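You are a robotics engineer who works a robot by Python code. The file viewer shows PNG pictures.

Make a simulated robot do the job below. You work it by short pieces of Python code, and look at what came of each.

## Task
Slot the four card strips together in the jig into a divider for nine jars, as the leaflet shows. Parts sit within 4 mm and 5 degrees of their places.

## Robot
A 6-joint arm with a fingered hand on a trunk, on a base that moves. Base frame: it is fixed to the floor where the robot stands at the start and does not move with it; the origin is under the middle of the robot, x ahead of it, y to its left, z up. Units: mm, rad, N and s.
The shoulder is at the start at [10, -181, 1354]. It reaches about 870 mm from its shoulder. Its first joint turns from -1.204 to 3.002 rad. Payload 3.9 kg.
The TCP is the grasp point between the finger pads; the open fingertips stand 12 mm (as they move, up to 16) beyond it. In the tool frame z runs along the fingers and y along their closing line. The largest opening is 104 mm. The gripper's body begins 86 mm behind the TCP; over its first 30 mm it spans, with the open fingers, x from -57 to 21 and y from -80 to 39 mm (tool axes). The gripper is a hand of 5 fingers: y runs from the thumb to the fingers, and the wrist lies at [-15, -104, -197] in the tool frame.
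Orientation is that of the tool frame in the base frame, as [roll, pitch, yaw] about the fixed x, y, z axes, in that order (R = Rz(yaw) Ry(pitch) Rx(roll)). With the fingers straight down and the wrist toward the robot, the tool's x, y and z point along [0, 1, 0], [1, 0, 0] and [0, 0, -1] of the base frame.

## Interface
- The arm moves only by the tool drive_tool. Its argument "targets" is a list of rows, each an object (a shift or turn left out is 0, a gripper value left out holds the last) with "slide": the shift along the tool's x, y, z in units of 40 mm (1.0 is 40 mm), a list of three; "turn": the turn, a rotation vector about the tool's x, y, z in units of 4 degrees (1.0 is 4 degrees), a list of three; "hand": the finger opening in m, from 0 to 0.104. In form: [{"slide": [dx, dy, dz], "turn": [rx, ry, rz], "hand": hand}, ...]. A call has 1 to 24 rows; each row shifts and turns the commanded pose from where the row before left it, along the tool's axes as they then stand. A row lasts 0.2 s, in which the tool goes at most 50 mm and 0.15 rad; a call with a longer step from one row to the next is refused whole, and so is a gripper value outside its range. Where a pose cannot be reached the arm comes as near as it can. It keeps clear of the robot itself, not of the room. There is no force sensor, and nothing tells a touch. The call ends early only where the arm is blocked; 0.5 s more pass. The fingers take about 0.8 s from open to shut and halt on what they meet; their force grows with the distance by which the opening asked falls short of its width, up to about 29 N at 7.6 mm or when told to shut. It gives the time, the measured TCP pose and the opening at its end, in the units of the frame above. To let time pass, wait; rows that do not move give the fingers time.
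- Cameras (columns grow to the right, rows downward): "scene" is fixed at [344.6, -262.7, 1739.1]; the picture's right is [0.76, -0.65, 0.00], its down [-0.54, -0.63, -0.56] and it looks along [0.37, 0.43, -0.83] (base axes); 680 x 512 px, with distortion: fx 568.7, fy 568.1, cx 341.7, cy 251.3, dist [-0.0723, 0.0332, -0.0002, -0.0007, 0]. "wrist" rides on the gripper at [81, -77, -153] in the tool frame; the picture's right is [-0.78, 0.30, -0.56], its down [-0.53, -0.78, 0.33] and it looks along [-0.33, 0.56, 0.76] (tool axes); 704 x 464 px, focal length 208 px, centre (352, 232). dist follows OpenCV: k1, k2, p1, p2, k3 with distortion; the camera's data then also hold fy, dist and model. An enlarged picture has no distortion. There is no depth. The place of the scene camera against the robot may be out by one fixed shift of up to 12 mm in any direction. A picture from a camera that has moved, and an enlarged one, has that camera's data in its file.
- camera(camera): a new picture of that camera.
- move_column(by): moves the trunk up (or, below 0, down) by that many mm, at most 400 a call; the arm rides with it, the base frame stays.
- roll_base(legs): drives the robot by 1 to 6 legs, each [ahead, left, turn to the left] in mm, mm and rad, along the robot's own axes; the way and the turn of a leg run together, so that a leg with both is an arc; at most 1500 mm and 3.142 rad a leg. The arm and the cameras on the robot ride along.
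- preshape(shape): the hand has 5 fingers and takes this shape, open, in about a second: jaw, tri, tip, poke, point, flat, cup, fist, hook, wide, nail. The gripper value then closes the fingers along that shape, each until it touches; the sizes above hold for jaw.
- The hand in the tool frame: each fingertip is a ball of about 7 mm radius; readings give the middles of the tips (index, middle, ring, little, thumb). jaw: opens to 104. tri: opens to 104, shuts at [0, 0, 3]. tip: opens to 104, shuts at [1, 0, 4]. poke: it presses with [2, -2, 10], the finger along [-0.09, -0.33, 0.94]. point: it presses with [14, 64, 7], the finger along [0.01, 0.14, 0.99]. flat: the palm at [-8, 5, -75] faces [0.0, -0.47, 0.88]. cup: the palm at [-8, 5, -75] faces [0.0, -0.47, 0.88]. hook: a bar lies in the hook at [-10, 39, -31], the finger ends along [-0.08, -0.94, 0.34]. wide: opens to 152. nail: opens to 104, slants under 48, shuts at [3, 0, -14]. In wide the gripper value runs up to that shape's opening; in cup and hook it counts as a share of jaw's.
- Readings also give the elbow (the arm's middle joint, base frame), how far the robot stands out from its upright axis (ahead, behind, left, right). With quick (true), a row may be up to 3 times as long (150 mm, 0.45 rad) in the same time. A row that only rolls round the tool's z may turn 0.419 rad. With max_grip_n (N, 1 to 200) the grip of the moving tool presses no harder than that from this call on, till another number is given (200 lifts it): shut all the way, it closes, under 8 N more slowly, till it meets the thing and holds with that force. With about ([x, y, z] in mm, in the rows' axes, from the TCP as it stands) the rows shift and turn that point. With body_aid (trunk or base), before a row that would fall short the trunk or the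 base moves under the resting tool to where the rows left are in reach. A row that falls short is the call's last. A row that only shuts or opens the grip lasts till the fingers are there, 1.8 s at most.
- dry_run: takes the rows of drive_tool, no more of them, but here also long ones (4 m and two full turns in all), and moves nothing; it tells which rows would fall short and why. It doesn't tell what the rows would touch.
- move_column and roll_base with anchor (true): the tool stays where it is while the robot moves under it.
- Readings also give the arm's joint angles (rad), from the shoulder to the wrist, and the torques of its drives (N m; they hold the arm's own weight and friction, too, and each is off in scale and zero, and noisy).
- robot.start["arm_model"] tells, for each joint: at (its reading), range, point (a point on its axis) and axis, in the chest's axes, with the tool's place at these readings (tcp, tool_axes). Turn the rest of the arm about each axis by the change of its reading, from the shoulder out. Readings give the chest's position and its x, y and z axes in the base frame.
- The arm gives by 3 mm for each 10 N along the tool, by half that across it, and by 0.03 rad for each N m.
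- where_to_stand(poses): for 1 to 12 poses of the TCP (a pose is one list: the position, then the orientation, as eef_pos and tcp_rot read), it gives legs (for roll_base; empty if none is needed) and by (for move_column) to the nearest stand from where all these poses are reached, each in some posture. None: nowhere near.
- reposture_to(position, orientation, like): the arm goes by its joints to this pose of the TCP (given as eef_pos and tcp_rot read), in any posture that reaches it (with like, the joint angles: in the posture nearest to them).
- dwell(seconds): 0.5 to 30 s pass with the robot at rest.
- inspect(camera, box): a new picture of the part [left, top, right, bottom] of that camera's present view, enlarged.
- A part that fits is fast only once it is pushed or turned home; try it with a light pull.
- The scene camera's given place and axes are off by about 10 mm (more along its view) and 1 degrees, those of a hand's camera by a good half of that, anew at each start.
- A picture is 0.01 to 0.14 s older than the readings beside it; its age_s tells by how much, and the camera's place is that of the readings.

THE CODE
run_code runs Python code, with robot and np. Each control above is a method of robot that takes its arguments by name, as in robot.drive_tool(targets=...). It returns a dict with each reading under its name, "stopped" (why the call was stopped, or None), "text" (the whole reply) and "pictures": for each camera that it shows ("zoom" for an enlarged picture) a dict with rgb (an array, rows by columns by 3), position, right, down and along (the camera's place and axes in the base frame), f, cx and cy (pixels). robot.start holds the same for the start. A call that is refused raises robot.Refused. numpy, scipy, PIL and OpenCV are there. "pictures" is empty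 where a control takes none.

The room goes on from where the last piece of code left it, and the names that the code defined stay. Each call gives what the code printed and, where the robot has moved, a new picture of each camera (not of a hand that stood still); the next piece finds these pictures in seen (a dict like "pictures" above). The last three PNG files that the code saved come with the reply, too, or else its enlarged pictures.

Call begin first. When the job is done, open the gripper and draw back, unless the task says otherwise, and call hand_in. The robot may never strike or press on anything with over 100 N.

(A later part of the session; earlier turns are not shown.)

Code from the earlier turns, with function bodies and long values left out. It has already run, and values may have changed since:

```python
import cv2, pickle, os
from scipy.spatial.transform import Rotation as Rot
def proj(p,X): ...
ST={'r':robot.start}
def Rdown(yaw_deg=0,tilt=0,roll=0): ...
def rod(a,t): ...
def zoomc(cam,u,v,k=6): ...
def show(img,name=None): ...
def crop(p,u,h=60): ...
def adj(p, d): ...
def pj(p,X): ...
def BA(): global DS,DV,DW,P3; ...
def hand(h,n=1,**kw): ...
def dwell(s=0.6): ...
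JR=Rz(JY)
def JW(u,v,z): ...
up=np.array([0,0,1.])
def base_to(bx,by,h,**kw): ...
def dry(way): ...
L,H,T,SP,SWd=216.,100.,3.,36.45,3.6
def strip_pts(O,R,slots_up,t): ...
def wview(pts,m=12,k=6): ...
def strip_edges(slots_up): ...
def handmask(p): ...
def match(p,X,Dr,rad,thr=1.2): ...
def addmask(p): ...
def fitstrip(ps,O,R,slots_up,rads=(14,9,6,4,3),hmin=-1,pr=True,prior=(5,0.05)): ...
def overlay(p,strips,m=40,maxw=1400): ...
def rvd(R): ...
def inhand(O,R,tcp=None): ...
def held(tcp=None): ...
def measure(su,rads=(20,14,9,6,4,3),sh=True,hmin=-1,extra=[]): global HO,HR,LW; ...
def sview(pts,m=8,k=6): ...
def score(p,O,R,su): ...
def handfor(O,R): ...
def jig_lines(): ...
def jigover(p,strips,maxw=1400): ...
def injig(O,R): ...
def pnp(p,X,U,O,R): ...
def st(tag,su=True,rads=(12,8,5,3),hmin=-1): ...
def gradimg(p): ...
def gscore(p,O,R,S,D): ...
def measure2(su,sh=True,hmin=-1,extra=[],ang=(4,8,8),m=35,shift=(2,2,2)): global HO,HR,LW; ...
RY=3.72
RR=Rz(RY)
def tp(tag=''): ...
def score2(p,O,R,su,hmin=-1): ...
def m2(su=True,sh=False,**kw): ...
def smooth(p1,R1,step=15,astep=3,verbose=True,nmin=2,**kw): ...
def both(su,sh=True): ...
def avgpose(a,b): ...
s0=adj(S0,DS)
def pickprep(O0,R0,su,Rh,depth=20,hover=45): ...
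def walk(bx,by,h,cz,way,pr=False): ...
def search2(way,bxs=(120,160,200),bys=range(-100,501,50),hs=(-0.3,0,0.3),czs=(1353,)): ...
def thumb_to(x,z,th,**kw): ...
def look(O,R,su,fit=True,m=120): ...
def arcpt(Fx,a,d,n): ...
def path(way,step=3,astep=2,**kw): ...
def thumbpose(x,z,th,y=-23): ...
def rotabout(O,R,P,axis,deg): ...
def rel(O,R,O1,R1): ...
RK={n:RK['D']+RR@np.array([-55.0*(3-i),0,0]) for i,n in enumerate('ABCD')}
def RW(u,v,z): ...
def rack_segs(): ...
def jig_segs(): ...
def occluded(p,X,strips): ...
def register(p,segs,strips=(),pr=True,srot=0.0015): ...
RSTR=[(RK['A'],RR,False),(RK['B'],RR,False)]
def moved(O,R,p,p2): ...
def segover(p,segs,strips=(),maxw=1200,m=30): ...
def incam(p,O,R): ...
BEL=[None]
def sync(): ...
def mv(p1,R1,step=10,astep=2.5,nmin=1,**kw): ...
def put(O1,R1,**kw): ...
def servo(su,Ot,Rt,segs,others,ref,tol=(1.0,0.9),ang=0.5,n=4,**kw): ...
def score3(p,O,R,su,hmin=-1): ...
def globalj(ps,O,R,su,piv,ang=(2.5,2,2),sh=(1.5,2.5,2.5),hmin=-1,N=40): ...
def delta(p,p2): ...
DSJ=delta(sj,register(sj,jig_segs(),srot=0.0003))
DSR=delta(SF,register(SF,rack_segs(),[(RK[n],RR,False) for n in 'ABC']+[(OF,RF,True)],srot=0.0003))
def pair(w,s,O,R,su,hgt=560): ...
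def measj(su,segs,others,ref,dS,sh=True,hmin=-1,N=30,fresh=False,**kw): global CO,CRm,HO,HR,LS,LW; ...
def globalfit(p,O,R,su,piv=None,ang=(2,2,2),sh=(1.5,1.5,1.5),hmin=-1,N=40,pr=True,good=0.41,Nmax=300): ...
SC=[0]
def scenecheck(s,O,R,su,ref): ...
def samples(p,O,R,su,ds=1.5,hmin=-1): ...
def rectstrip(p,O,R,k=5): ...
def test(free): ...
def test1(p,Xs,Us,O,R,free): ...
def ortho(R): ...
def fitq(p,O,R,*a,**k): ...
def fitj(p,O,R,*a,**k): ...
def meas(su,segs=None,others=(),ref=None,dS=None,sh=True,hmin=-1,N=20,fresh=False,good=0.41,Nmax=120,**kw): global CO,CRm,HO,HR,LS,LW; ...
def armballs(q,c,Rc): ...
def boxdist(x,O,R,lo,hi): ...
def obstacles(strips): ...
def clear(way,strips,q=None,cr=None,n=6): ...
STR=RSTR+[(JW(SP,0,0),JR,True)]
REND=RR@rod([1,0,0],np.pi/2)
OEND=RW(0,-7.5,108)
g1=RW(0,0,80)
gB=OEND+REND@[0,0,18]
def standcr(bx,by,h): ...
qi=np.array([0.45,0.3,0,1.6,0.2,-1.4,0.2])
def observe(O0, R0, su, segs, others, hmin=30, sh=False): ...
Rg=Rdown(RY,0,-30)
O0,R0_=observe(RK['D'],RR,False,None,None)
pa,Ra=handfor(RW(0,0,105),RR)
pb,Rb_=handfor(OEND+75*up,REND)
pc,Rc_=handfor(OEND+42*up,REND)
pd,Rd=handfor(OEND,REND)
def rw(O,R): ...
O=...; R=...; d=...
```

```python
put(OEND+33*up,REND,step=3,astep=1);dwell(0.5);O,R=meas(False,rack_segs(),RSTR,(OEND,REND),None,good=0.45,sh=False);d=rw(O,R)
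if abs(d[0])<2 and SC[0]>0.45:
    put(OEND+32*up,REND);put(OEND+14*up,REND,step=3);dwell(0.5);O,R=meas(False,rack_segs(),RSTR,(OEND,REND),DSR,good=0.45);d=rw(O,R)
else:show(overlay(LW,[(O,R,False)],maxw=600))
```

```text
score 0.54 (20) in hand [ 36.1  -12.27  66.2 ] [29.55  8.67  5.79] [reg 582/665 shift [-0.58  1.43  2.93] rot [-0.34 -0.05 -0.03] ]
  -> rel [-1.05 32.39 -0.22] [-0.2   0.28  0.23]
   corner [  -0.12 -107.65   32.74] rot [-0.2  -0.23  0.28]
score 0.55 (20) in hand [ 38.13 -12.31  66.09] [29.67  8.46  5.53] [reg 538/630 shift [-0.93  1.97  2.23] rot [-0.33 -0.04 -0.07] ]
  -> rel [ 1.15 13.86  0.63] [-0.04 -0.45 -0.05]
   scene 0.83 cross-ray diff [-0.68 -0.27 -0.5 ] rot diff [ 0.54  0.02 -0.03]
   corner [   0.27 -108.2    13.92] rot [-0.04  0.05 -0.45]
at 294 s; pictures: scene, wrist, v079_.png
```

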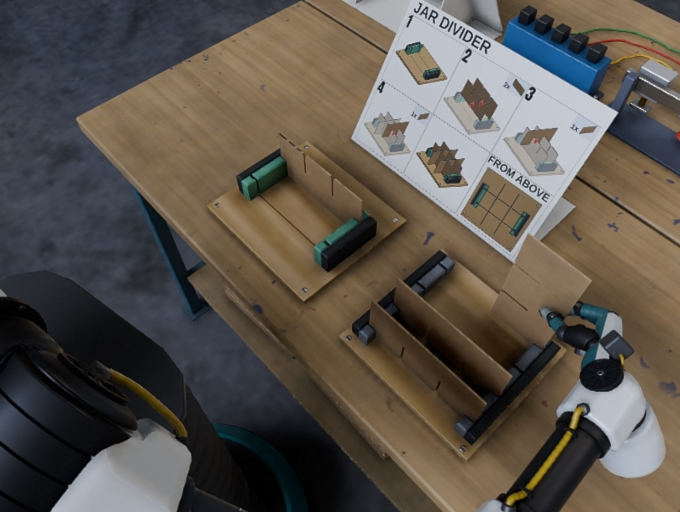

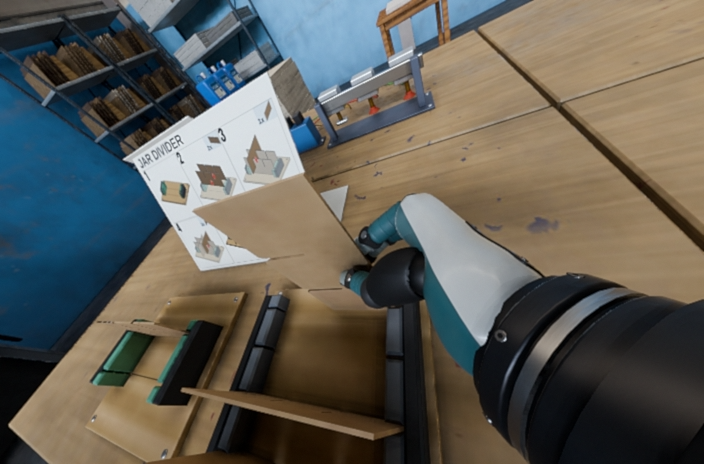

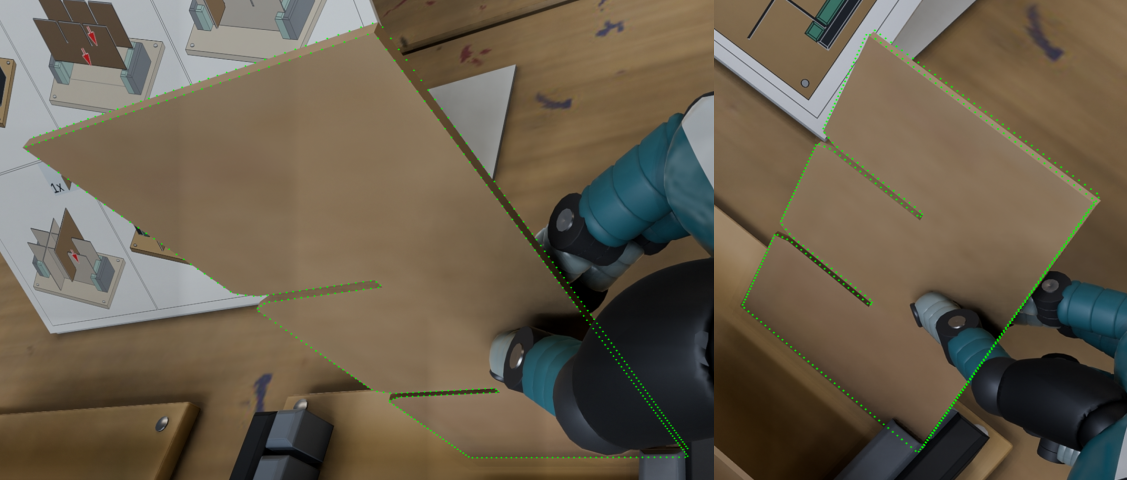

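```python
mv(BEL[0][0]-14*up,BEL[0][1],step=3);dwell(0.5);O,R=meas(False,rack_segs(),RSTR,(OEND,REND),None,good=0.45,sh=False);d=rw(O,R)
if d[2]<2:
    hand(0.010,n=2);dwell(1);tp();hand(0.018,n=2);dwell(1);tp()
    O,R=meas(False,rack_segs(),RSTR,(OEND,REND),DSR,good=0.45);d=rw(O,R)
```

```text
score 0.57 (20) in hand [ 38.64 -11.23  65.21] [29.23  8.18  4.69] [reg 521/637 shift [-0.55  1.32  1.58] rot [-0.26 -0.03 -0.03] ]
  -> rel [2.12 1.35 0.04] [-0.27 -0.8  -0.53]
   corner [  -0.27 -108.02    1.83] rot [-0.27  0.53 -0.8 ]
 t 298.5 gap 11.7 [ 9.1 11.8  3.6] [-8.8 11.5  3.4] [  0.2 -14.1   3.1] yaw -1.0
 t 300.3 gap 19.3 [ 7.7 16.2  3.7] [-8.1 16.1  3.9] [  0.3 -17.1   3.1] yaw -0.4
score 0.55 (26) in hand [41.1  -9.05 65.29] [29.25  8.19  3.71] [reg 516/630 shift [-0.4   2.67  1.63] rot [-0.41 -0.02 -0.06] ]
  -> rel [4.52 1.61 0.08] [-0.4  -1.07 -1.71]
   scene 0.80 cross-ray diff [-0.56  0.01 -0.36] rot diff [ 0.51  0.11 -0.05]
   corner [  -0.57 -108.28    2.38] rot [-0.4   1.71 -1.07]
at 300 s; pictures: scene, wrist, v080_.png
```

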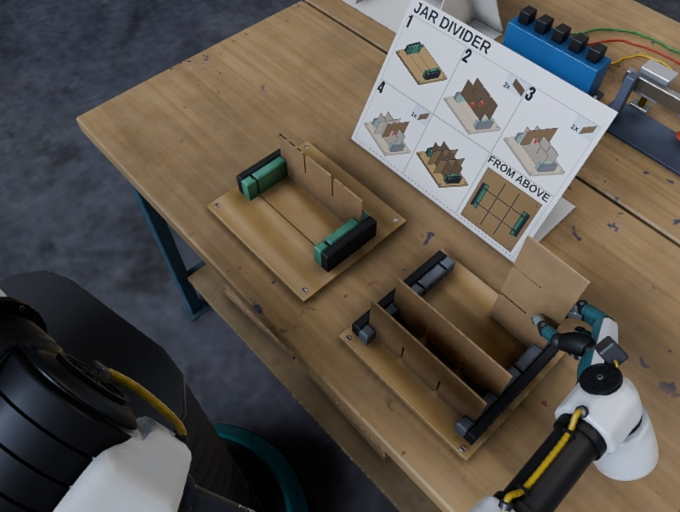

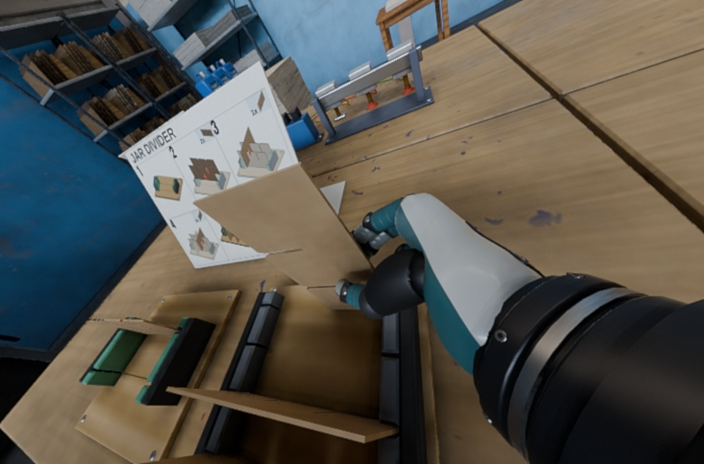

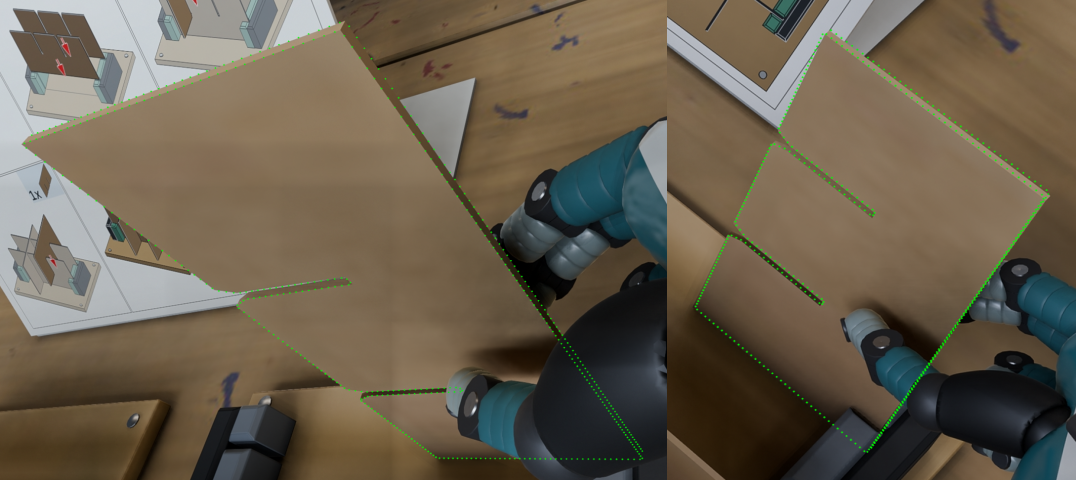

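```python
OE,RE=O.copy(),R.copy()
hand(0.034,n=2);mv(BEL[0][0]-70*RR[:,1]+10*up,BEL[0][1],step=6)
STR2=STR+[(OE,RE,False)]
p=BEL[0][0];way=[(p+[-10,-10,100],Rdown(RY,-6,40)),(p+[-20,0,170],Rdown(RY,-10,0))]
if clear(way,STR2)>0.15:
    for p1,R1 in way:mv(p1,R1,step=15,astep=4)
    base_to(190,260,0.25);sync()
    way=[(gB+[0,90,170],Rdown(RY,-6,-35)),(gB+[0,70,60],Rdown(RY,-3,-70)),(gB+[0,50,5],Rdown(RY,-3,-70))]
    print(clear(way,STR2))
```

```text
[ 807.74 -240.45 1106.8 ] margin 0.96 clear (90, 15, 3) [ 0.19  1.21  0.    1.4   1.83 -0.91  0.07]
[ 797.74 -230.45 1176.8 ] margin -9.00 clear (107, 15, 3) [-0.1   1.56  0.    1.94  0.95 -0.84  0.83]
at 304 s; pictures: scene, wrist
```

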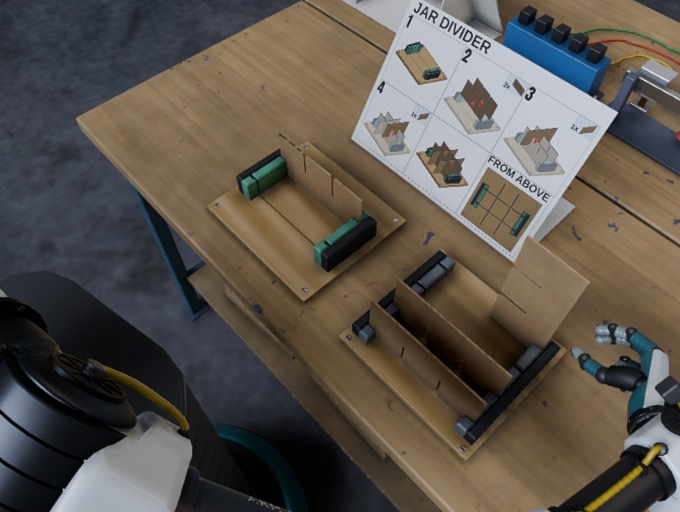

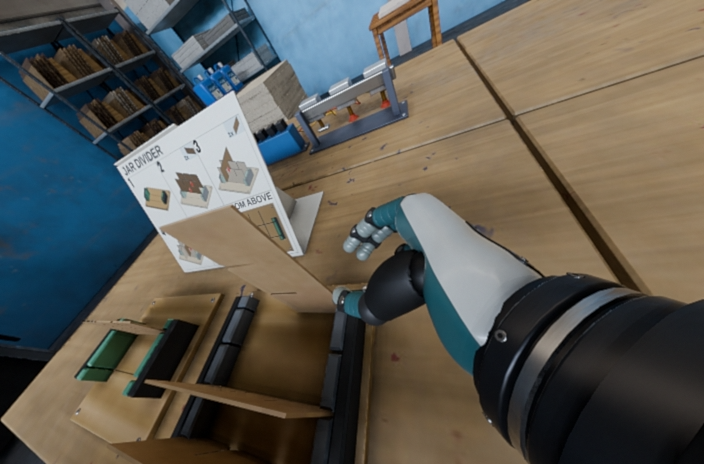

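```python
p,R=BEL[0]
way=[(p+[0,0,160],R),(np.array([800,-110,1170.]),Rdown(RY,-8,25)),(np.array([805,-30,1165.]),Rdown(RY,-12,-10))]
if clear(way,STR2,n=12)>0.12:
    for p1,R1 in way:mv(p1,R1,step=15,astep=4)
    base_to(190,260,0.25);sync()
    way=[(gB+[0,120,130],Rdown(RY,-6,-35)),(gB+[0,70,60],Rdown(RY,-3,-70)),(gB+[0,50,5],Rdown(RY,-3,-70))]
    print(clear(way,STR2))
```

```text
[ 817.74 -230.45 1166.8 ] margin 0.82 clear (89, 15, 3) [ 0.23  1.26  0.    1.36  2.04 -0.91  0.36]
[ 800. -110. 1170.] margin 0.58 clear (101, 15, 3) [ 0.33  0.96  0.    1.94  1.01 -1.2   0.67]
[ 805.  -30. 1165.] margin 0.30 clear (110, 15, 3) [ 0.61  0.05  0.    1.88 -0.25 -1.66  0.03]
base [195.5, 261.1, 0.246] [801.4, 97.3, 1166.1] None
[ 809.03   20.29 1129.5 ] margin 0.36 clear (139, 15, 3) [ 0.55  0.09  0.    1.71 -0.52 -1.51 -0.2 ]
[ 809.03  -29.71 1059.5 ] margin 0.45 clear (32, 11, 2) [ 0.38  0.07  0.    1.35 -1.15 -1.12 -0.05]
[ 809.03  -49.71 1004.5 ] margin 0.48 clear (27, 2, 2) [ 0.34  0.12  0.    1.22 -1.18 -1.04  0.13]
0.35716631328480775
at 313 s; pictures: scene, wrist
```

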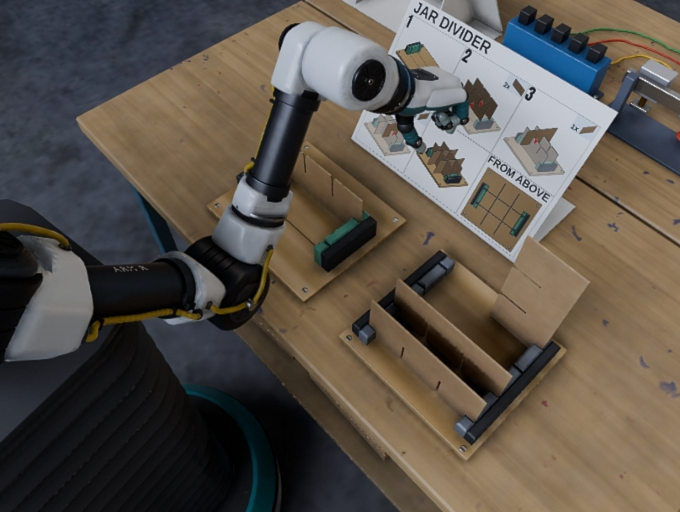

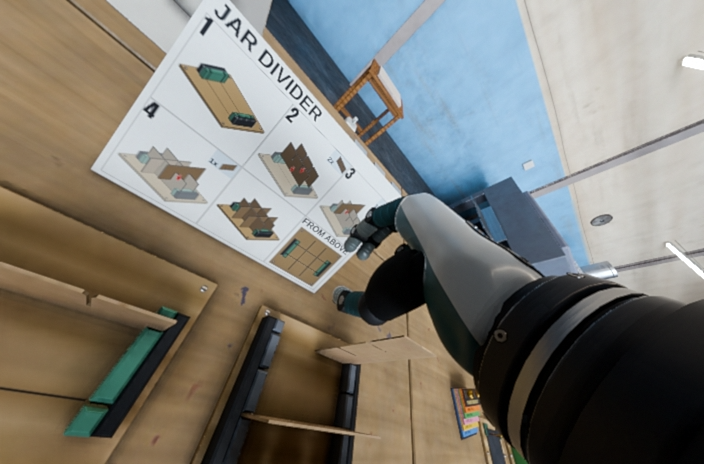

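```python
HR0=Rdown(0).T@Rot.from_rotvec(np.radians([0,4.5,2.5])).as_matrix()
def Rx(d): return rod([1,0,0],np.radians(d))
OU,RU=OE+RE@[0,0,100],RE@np.diag([1,-1,-1.])
Rg=RU@Rx(20)@HR0.T;G=OU+RU@[0,0,83]
way=[(G+[0,120,130],Rdown(RY,-6,-35)),(G+RU@[0,0,70]+60*up,Rg),(G+RU@[0,0,50],Rg),(G,Rg)]
if clear(way,STR2)>0.2:
    for p1,R1 in way[:3]:mv(p1,R1,step=10,astep=3)
    dwell(0.5);O0,R0_=observe(OU,RU,True,None,None,hmin=-1,sh=True)
```

```text
[ 813.16   21.49 1131.23] margin 0.36 clear (139, 15, 3) [ 0.57  0.09  0.    1.69 -0.52 -1.5  -0.2 ]
[ 809.92  -28.59 1060.72] margin 0.45 clear (37, 11, 2) [ 0.37  0.07  0.    1.38 -1.12 -1.09 -0.1 ]
[ 810.85  -48.57 1000.87] margin 0.48 clear (25, 3, 4) [ 0.32  0.12  0.    1.23 -1.17 -1.    0.1 ]
[ 813.16  -98.51 1001.23] margin 0.54 clear (18, 2, 1) [ 0.3   0.23  0.    1.23 -1.07 -0.97  0.1 ]
score 0.51 (19) seen [ 0.95  3.79 -0.17] [ 0.56 -0.08  0.11]
at 321 s; pictures: scene, wrist, v081_.png
```

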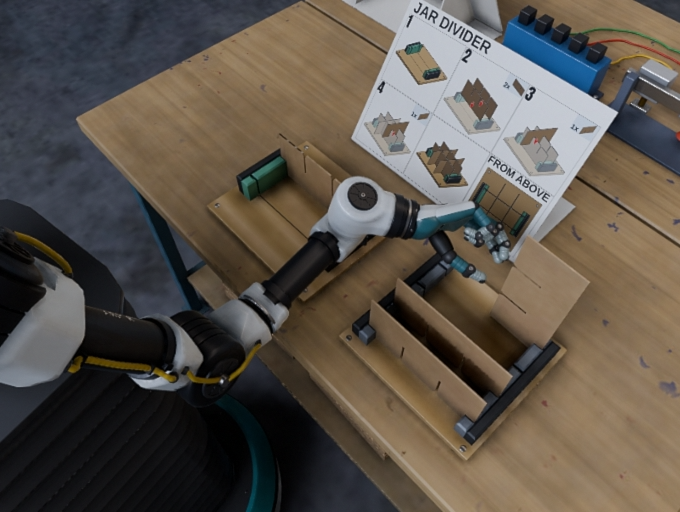

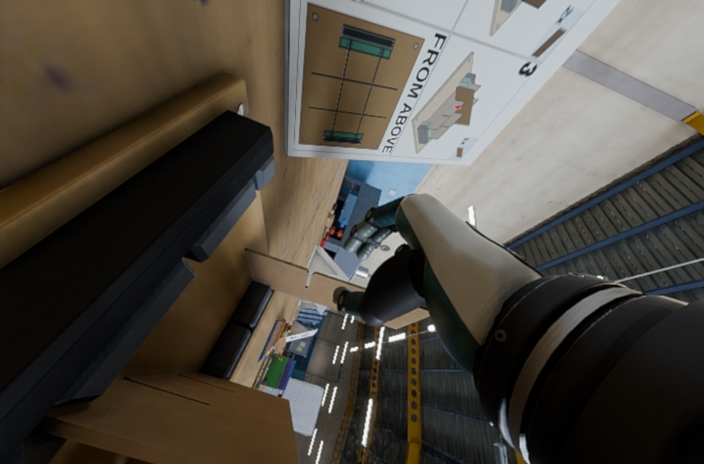

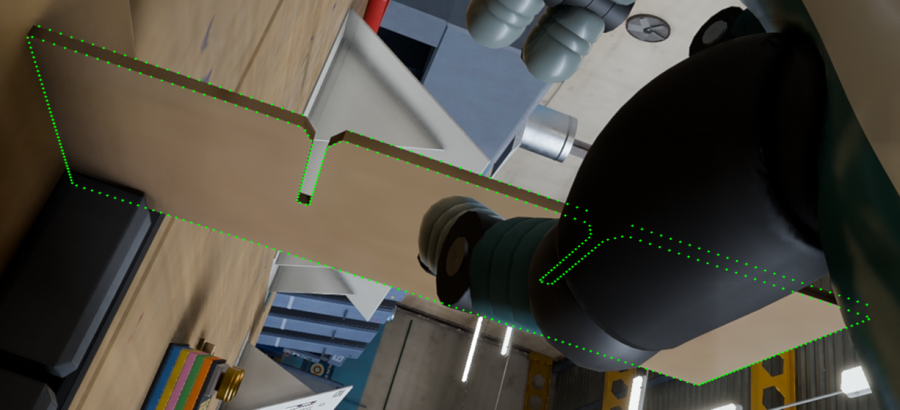

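```python
G=O0+R0_@[0,0,83];mv(G,R0_@Rx(20)@HR0.T,step=5);hand(0.02,n=2);dwell(0.5);tp()
HO,HR=inhand(O0,R0_,BEL[0]);O,R=meas(True,ref=(O0,R0_),fresh=True,good=0.4,sh=False)
u=proj(s0,G);z=zoomc('scene',u[0]-20,u[1]-10,4);a=overlay(LW,[(O,R,True)],m=80,maxw=800)
show(a);show(z)
```

```text
t 325.8 gap 22.1 [ 9.6 17.4  4.4] [-8.9 17.4  3. ] [ -0.3 -17.6   3.3] yaw 0.0
score 0.45 (20) in hand [-26.75  -9.42  76.35] [-19.96   7.37   0.98]   -> rel [-3.37 -0.32  1.01] [-0.08  3.34 -1.67]
at 326 s; pictures: scene, wrist, v082_.png, v083_.png
```

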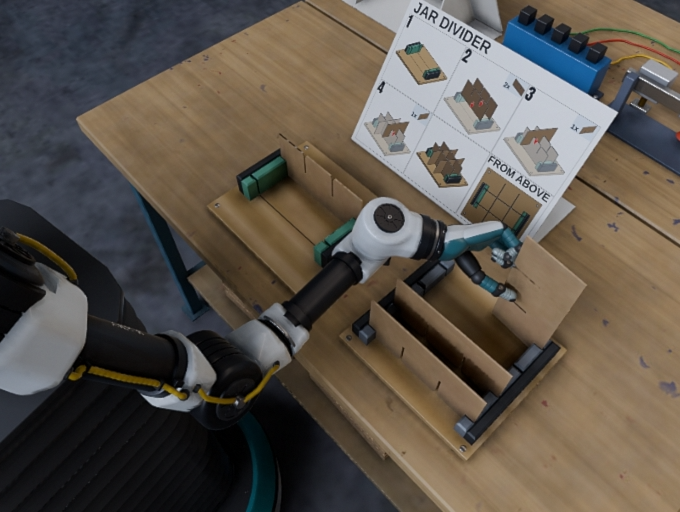

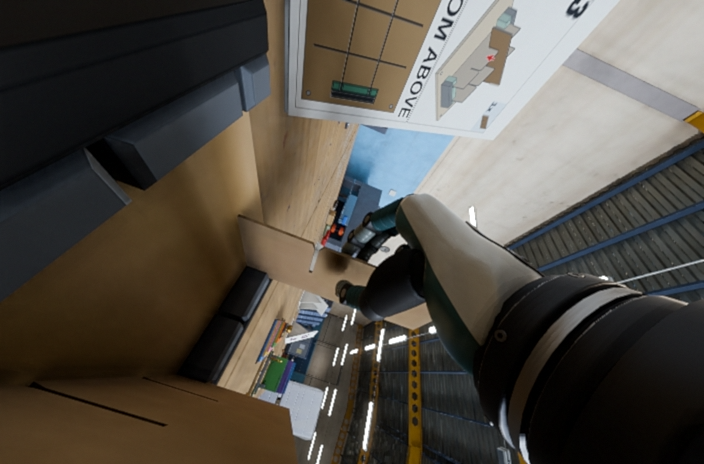

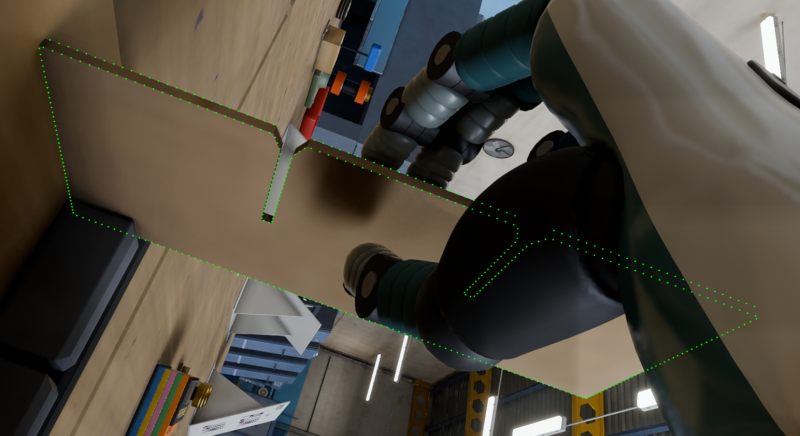

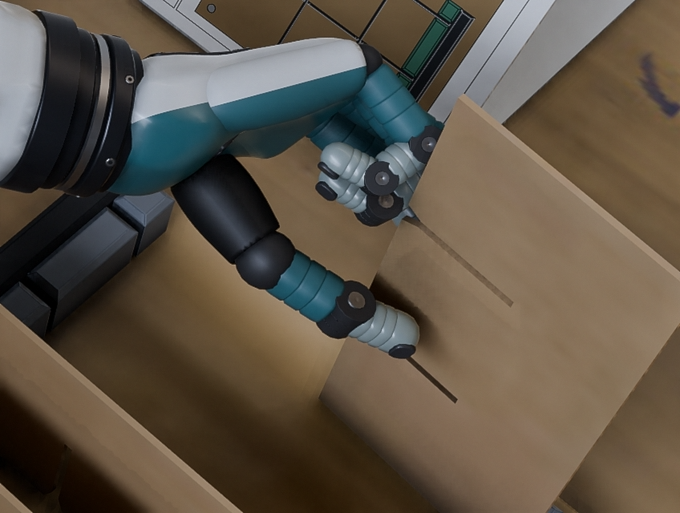

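```python
hand(0.0,max_grip_n=200);dwell(0.5);tp('closed')
mv(BEL[0][0]+12*up,BEL[0][1],step=4);dwell(0.5);tp();O,R=meas(True,ref=(O0,R0_),good=0.42,sh=False)
if SC[0]>0.38 and 8<(O-O0)[2]<16:
    mv(BEL[0][0]+50*up,BEL[0][1],step=6);dwell(0.5);tp();O,R=meas(True,ref=(O0,R0_),good=0.42)
else:show(overlay(LW,[(O,R,True)],maxw=900))
```

```text
closed t 327.4 gap 0.1 [9.4 4.8 4.3] [-8.9  6.4  4. ] [ 0.6 -5.7  1.7] yaw 5.0
 t 328.9 gap 0.1 [8.  4.9 3.7] [-8.9  6.4  4. ] [ 0.6 -5.7  1.7] yaw 5.1
score 0.42 (20) in hand [-26.9   -8.13  74.16] [-19.32   7.1    1.46]   -> rel [ -3.65 -12.05   2.48] [ 0.53  2.97 -1.22]
 t 331.5 gap 0.1 [8.  4.9 3.7] [-8.9  6.4  4. ] [ 0.6 -5.7  1.7] yaw 5.1
score 0.41 (119) in hand [-25.13 -10.59  76.46] [-19.34   7.43   2.04]   -> rel [ -4.74 -60.8    1.16] [ 0.5   3.2  -0.61]
at 332 s; pictures: scene, wrist, v084_.png
```

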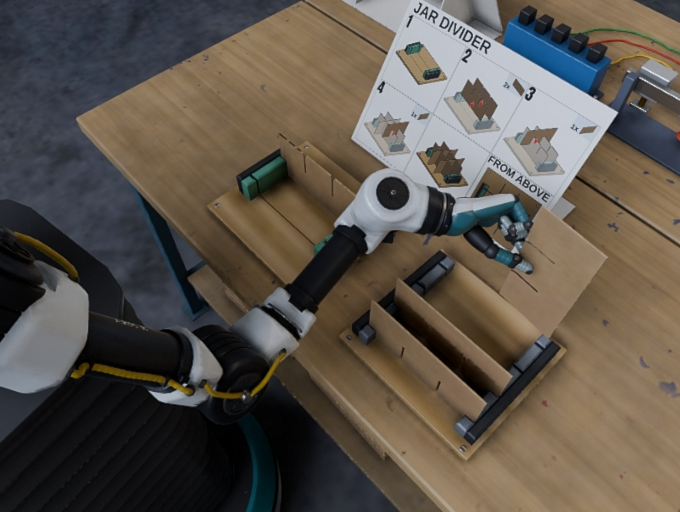

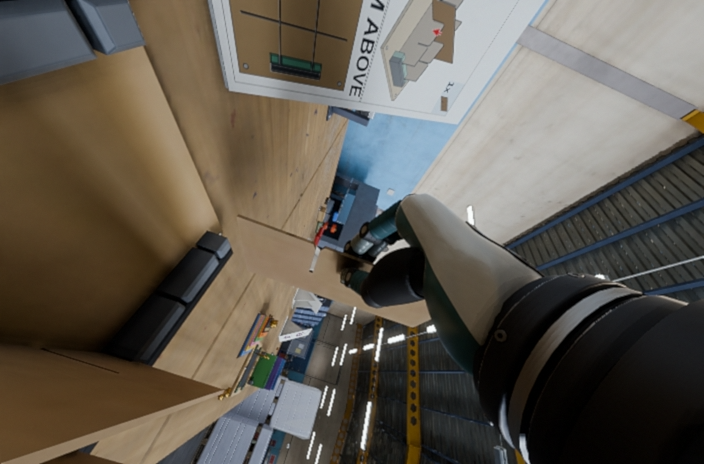

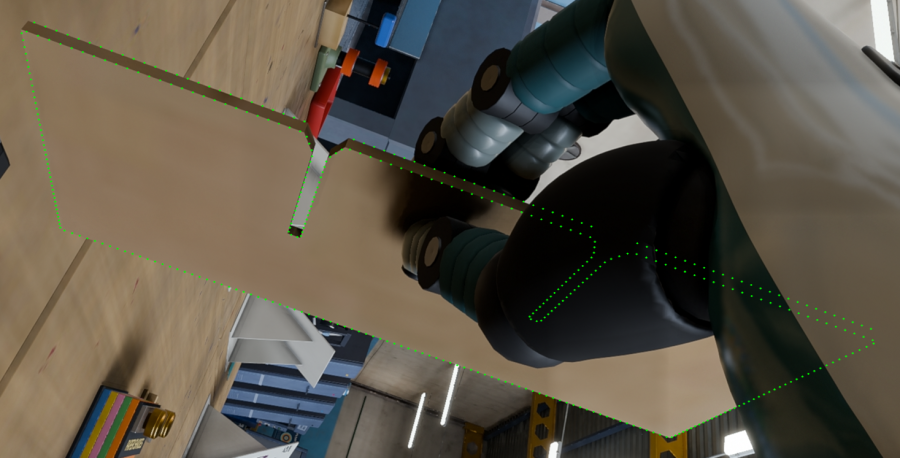

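```python
mv(BEL[0][0]+18*up,BEL[0][1],step=6)
pa,Ra=handfor(RW(0,0,112),RR)
if clear([(pa,Ra)],STR)>0.2:
    mv(pa,Ra,step=8,astep=2.5);dwell(0.5);tp();O,R=meas(True,ref=(RK['D'],RR),good=0.4)
    way=[handfor(JW(-SP,-20,115),JR),handfor(JW(-SP,0,55),JR),handfor(JW(-SP,0,0),JR)];clear(way,STR);dry(way)
```

```text
[ 808.17  -76.19 1084.65] margin 0.60 clear (87, 11, 1) [ 0.18  1.04  0.    1.69  1.08 -0.98  0.44]
 t 341.1 gap 0.1 [8.8 3.8 3.8] [-9.8  5.1  3.1] [-0.7 -7.1  2.4] yaw 4.0
score 0.41 (20) in hand [-29.51  -6.37  73.76] [-19.39   6.17   3.45]   -> rel [  0.03  -4.97 113.14] [-0.33 -1.41  0.92]
[ 666.01  260.94 1085.93] margin -0.08 clear (125, 15, 1) [ 0.24 -0.49  0.    2.19 -0.32 -1.6   0.12]
[ 664.72  280.9  1025.93] margin -0.12 clear (132, 14, 2) [ 0.12 -0.52  0.    2.09 -0.32 -1.37  0.12]
[664.72 280.9  970.93] margin -0.11 clear (96, 14, 2) [ 0.03 -0.46  0.    1.99 -0.26 -1.21  0.17]
would fall short: row 7, 8, 9, 10, 11, 12, 13, 14, 15, 16 (row 7: the arm would meet the robot's body; short by 14.0 mm and 0.0 rad; no clear posture reaches the last pose from here; it does with the base -71.0 mm ahead and 71.0 to the left; it does with the tool turned by [0.175, 0.175, 0.087] rad about the base axes; with body_aid the robot looks for a place from which the rows are in reach)
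at 341 s; pictures: scene, wrist, v085_.png
```

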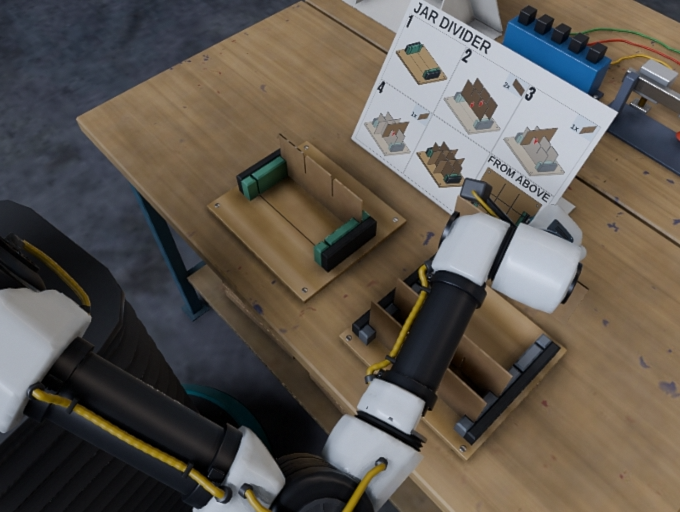

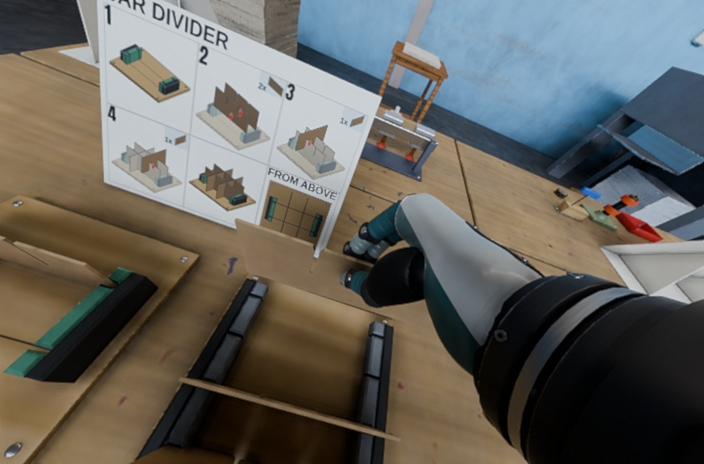

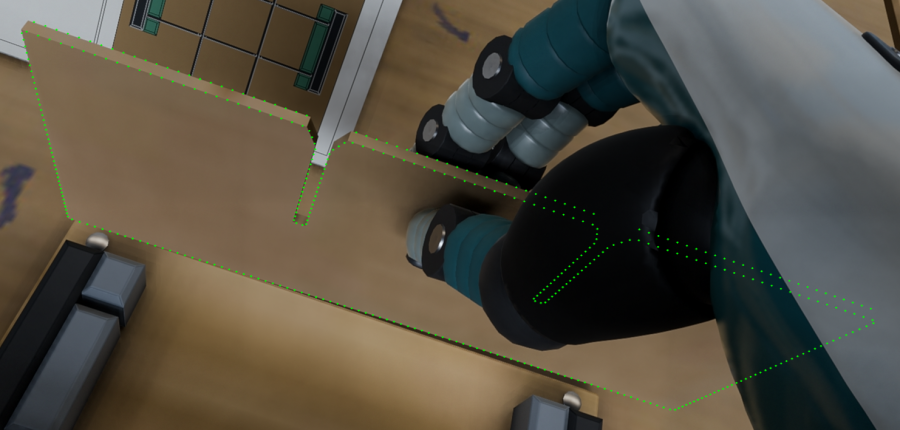

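```python
way=[BEL[0],handfor(JW(-SP,-20,115),JR),handfor(JW(-SP,0,55),JR),handfor(JW(-SP,0,0),JR)]
ok=clear(way,STR,qi,standcr(130,330,0.246));print(ok)
if ok>0.1:
    base_to(130,330,ST['r']['robot x, y, heading'][2],anchor=True);dwell(0.5);tp();O,R=meas(True,ref=(RK['D'],RR),good=0.4)
    way=[handfor(JW(-SP,-20,115),JR),handfor(JW(-SP,0,55),JR),handfor(JW(-SP,0,0),JR)];clear(way,STR);dry(way)
```

```text
[ 804.5  -75.9 1084.2] margin 0.64 clear (87, 15, 1) [ 0.58  0.88  0.    1.19  1.1  -1.13  0.01]
[ 666.01  260.94 1085.93] margin 0.38 clear (125, 15, 1) [ 0.31 -0.    0.    2.12  0.09 -1.63  0.4 ]
[ 664.72  280.9  1025.93] margin 0.31 clear (132, 14, 2) [ 0.21 -0.09  0.    2.02  0.02 -1.43  0.35]
[664.72 280.9  970.93] margin 0.31 clear (96, 14, 2) [ 0.14 -0.08  0.    1.92  0.03 -1.26  0.34]
0.3123429351799809
base [124.8, 328.3, 0.246] [805.6, -77.8, 1084.9] None
 t 344.3 gap 0.1 [8.3 3.4 3.2] [-8.5  4.5  3.4] [ 0.  -7.   2.7] yaw 3.7
score 0.43 (20) in hand [-27.94  -5.45  77.19] [-18.26   5.     5.83]   -> rel [  2.03  -3.88 111.45] [ 0.62 -2.98  3.12]
[ 667.04  259.9  1088.55] margin 0.34 clear (127, 15, 1) [ 0.36 -0.05  0.    2.08  0.01 -1.66  0.4 ]
[ 665.74  279.86 1028.55] margin 0.28 clear (134, 14, 2) [ 0.25 -0.12  0.    1.99 -0.06 -1.47  0.36]
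[665.74 279.86 973.55] margin 0.28 clear (97, 14, 2) [ 0.18 -0.11  0.    1.89 -0.04 -1.29  0.36]
every row is in reach
at 344 s; pictures: scene, wrist, v086_.png
```

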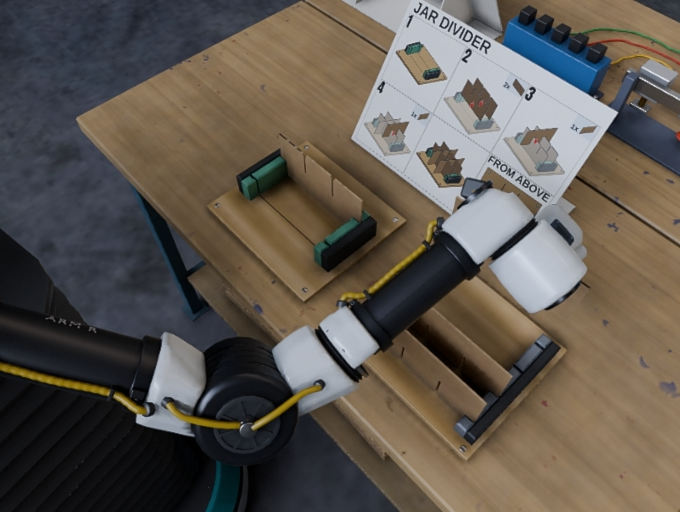

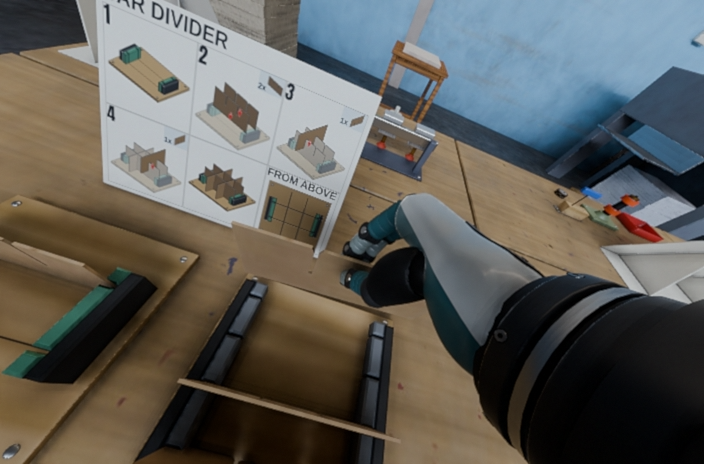

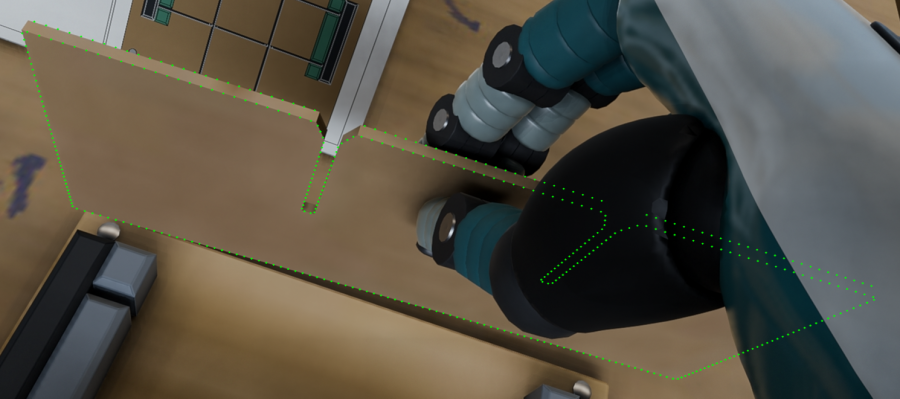

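```python
JSTR=[(JW(SP,0,0),JR,True)]
put(RW(0,0,120),RR,step=6);put(JW(-SP,0,120),JR,step=12);tp();put(JW(-SP,0,56),JR,step=9);dwell(0.5);tp()
O,R=meas(True,jig_segs(),JSTR,(JW(-SP,0,0),JR),DSJ,good=0.42)
```

```text
t 352.1 gap 0.1 [10.7  4.1  4.3] [-8.5  4.5  3.4] [-0.9 -6.8  1.8] yaw 1.2
 t 354.6 gap 0.1 [10.7  4.1  4.3] [-7.8  3.9  3.2] [ 0.9 -6.9  2.7] yaw -0.6
score 0.48 (20) in hand [-25.83  -5.43  75.97] [-18.83   4.73   4.16] [reg 261/325 shift [-0.3   1.46 -0.7 ] rot [-0.07 -0.04 -0.04] ]
  -> rel [-0.56  2.29 58.26] [-0.49 -0.08 -1.81]
   scene 0.61 cross-ray diff [ 0.36 -0.67 -0.35] rot diff [0.29 0.06 0.16]
at 355 s; pictures: scene, wrist, v087_.png
```

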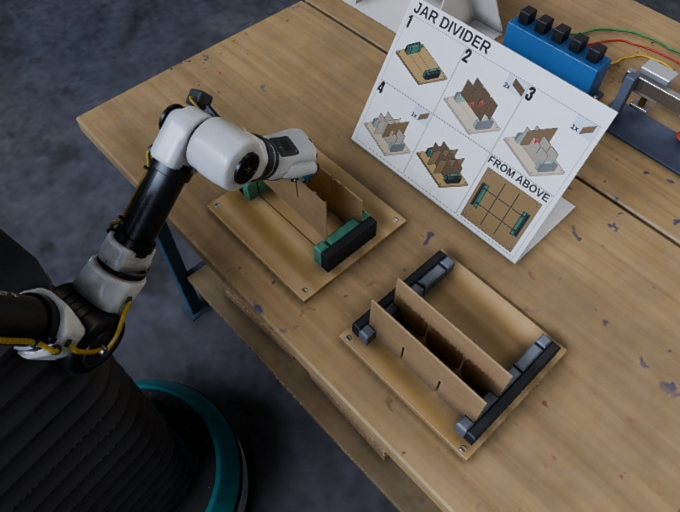

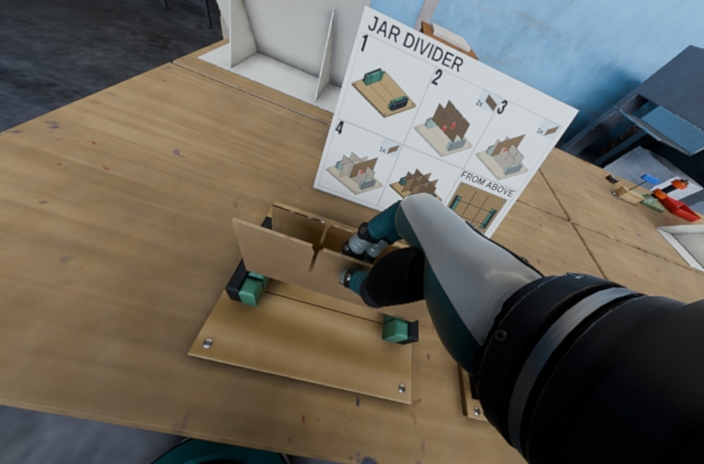

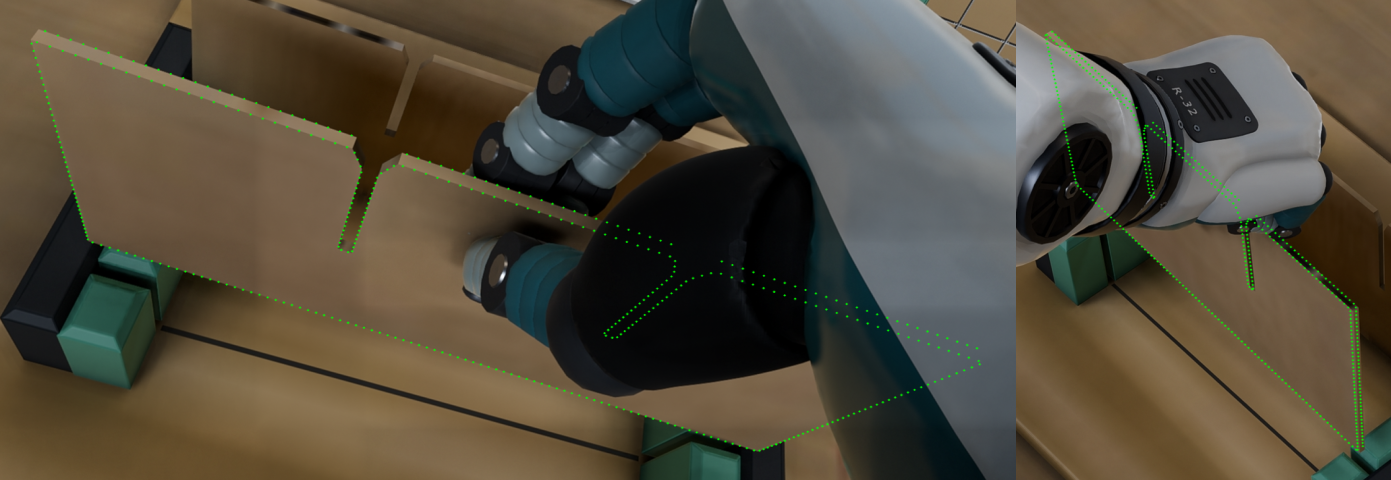

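```python
NG=JW(-SP,0,0)
def servo(su,Ot,Rt,segs,others,ref,tol=(1.0,1.0),ang=0.5,n=4,good=0.42,**kw):
    for i in range(n):
        put(Ot,Rt,step=3,astep=1.5);dwell(0.5);O,R=meas(su,segs,others,ref,sh=False,good=good,**kw);d,a=rel(O,R,Ot,Rt)
        if SC[0]<good-0.05:return O,R,False
        if abs(d[0])<tol[0] and abs(d[1])<tol[1] and abs(a[2])<ang and abs(a[0])<1.5*ang and abs(a[1])<2.5*ang:return O,R,True
    return O,R,False
O,R,ok=servo(True,NG+52*up,JR,jig_segs(),JSTR,(NG,JR))
if ok:
    put(NG+50*up,JR);put(NG+30*up,JR,step=3);dwell(0.5);O,R=meas(True,jig_segs(),JSTR,(NG,JR),DSJ,good=0.4)
else:show(overlay(LW,[(O,R,True)],maxw=900))
```

```text
score 0.47 (20) in hand [-27.31  -4.75  76.06] [-18.76   4.72   4.11] [reg 269/342 shift [-0.98  1.25  0.23] rot [ 0.01 -0.08  0.01] ]
  -> rel [-0.78 -0.94 52.51] [ 0.16  0.32 -0.04]
score 0.47 (20) in hand [-31.87  -7.09  73.77] [-22.49   5.63   3.28] [reg 298/362 shift [-1.56  2.8  -0.94] rot [-0.24 -0.46  0.05] ]
  -> rel [-0.58 -1.05 34.78] [-4.29  0.22 -0.41]
   scene 0.59 cross-ray diff [ 0.82 -1.14 -0.48] rot diff [0.42 0.35 0.24]
at 359 s; pictures: scene, wrist, v088_.png
```

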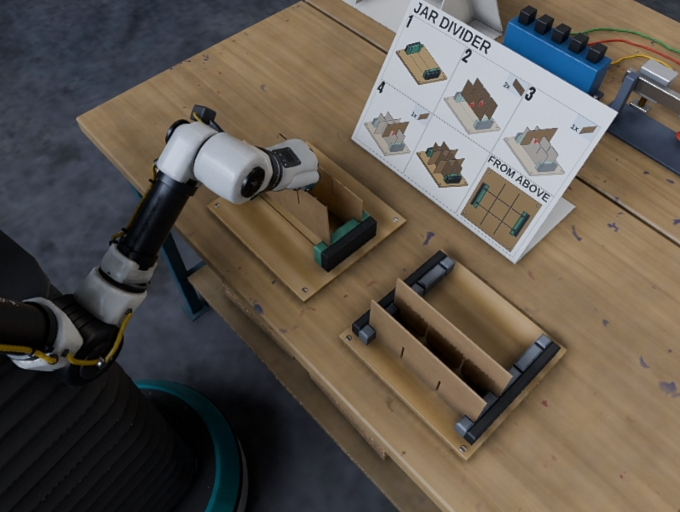

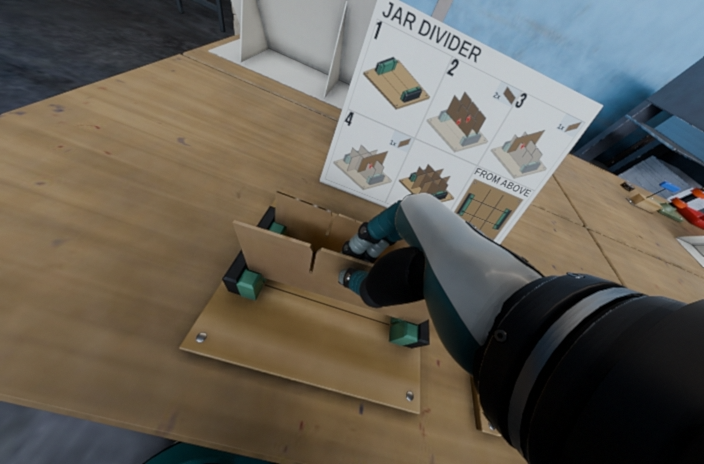

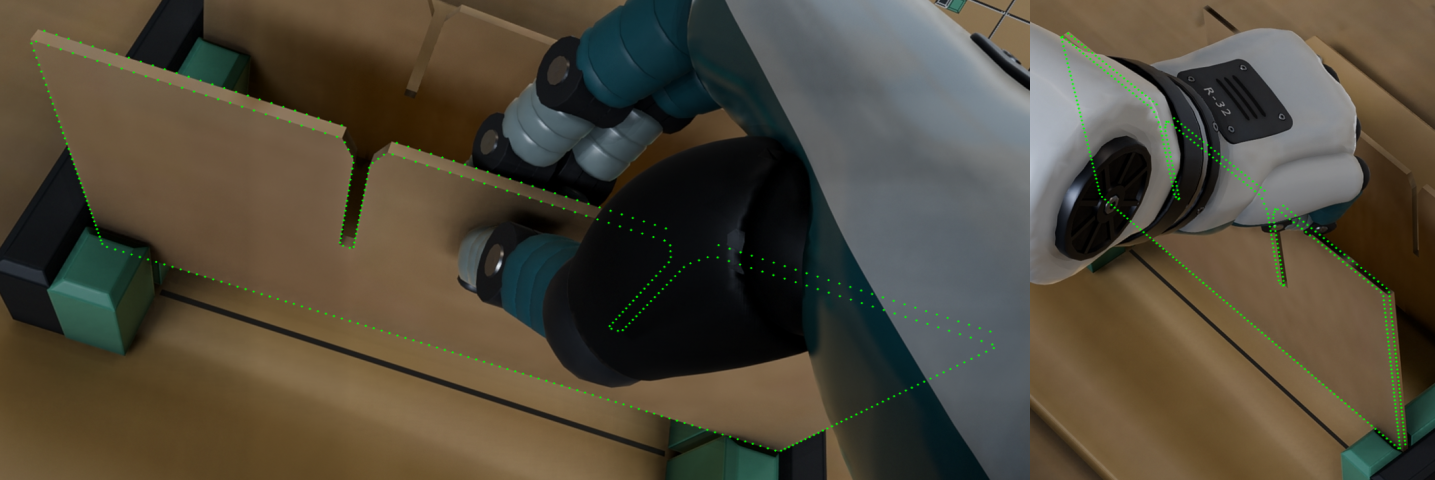

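```python
mv(BEL[0][0]+JR@np.array([0.5,1.5,8]),BEL[0][1],step=2.5);dwell(0.5);tp()
O,R=meas(True,jig_segs(),JSTR,(NG,JR),DSJ,good=0.42)
```

```text
t 360.6 gap 0.1 [7.3 4.3 4.8] [-10.1   4.8   3.3] [ 0.  -6.8  1.9] yaw 1.6
score 0.48 (20) in hand [-30.8   -5.56  73.88] [-21.37   5.41   3.45] [reg 294/356 shift [-2.2   3.5  -1.53] rot [-0.33 -0.3  -0.12] ]
  -> rel [-0.59 -0.91 37.87] [-2.73  0.35 -0.46]
   scene 0.60 cross-ray diff [ 0.88 -1.09 -0.42] rot diff [0.53 0.38 0.24]
at 361 s; pictures: scene, wrist, v089_.png
```

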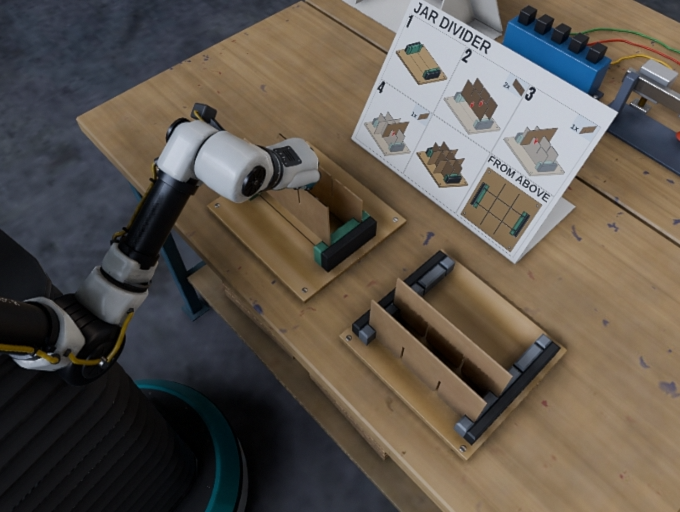

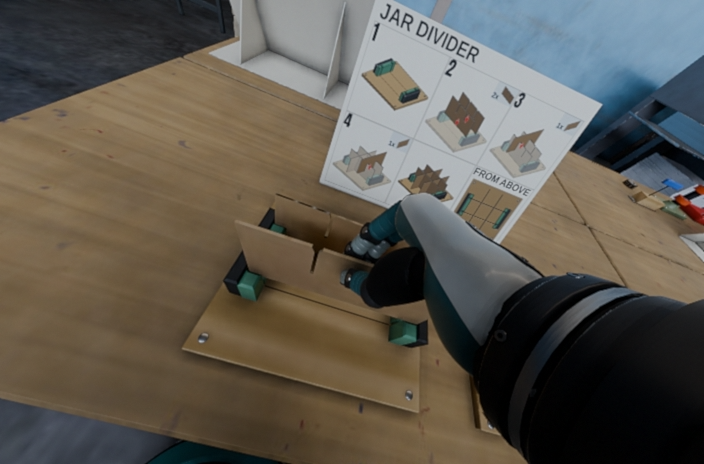

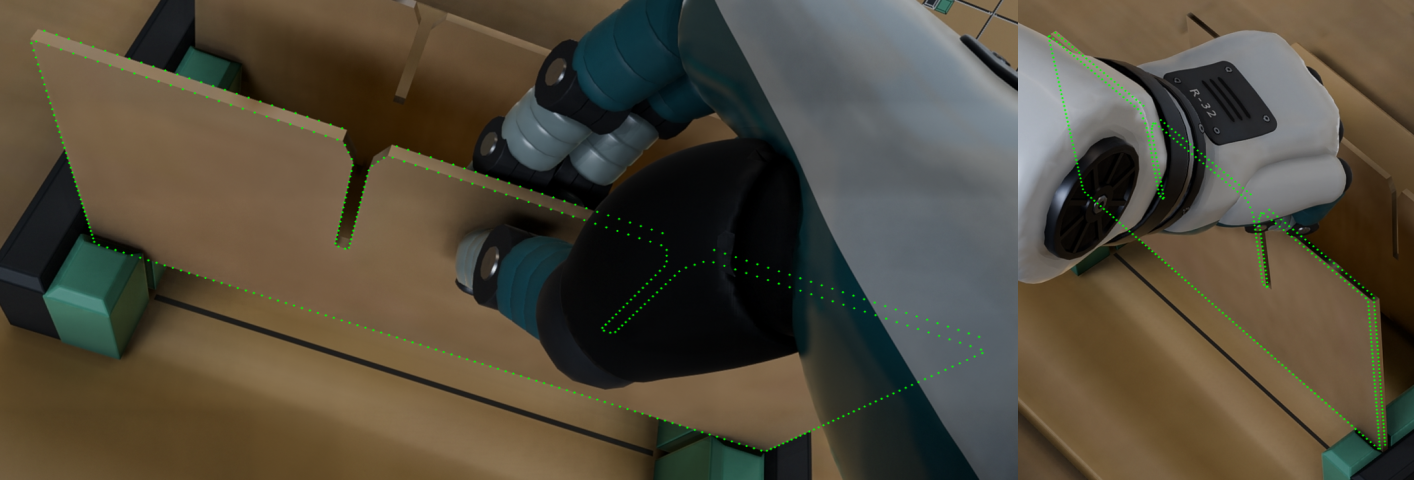

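```python
X=O+R@[0,-108,0]
def blow(p,X,h=70,k=4,gain=1.8):
    c=crop(p,pj(p,X),h);return np.clip(cv2.resize(c,None,fx=k,fy=k,interpolation=cv2.INTER_CUBIC).astype(float)*gain,0,255).astype(np.uint8)
ls=adj(sview([X+[-30,-30,0],X+[30,30,0],X+[30,-30,0],X+[-30,30,0]]),DSJ)
show(np.hstack([blow(LW,X),blow(ls,X),blow(LW,O+R@[0,108,8],h=70)]))
```

```text
at 361 s; pictures: v090_.png
```

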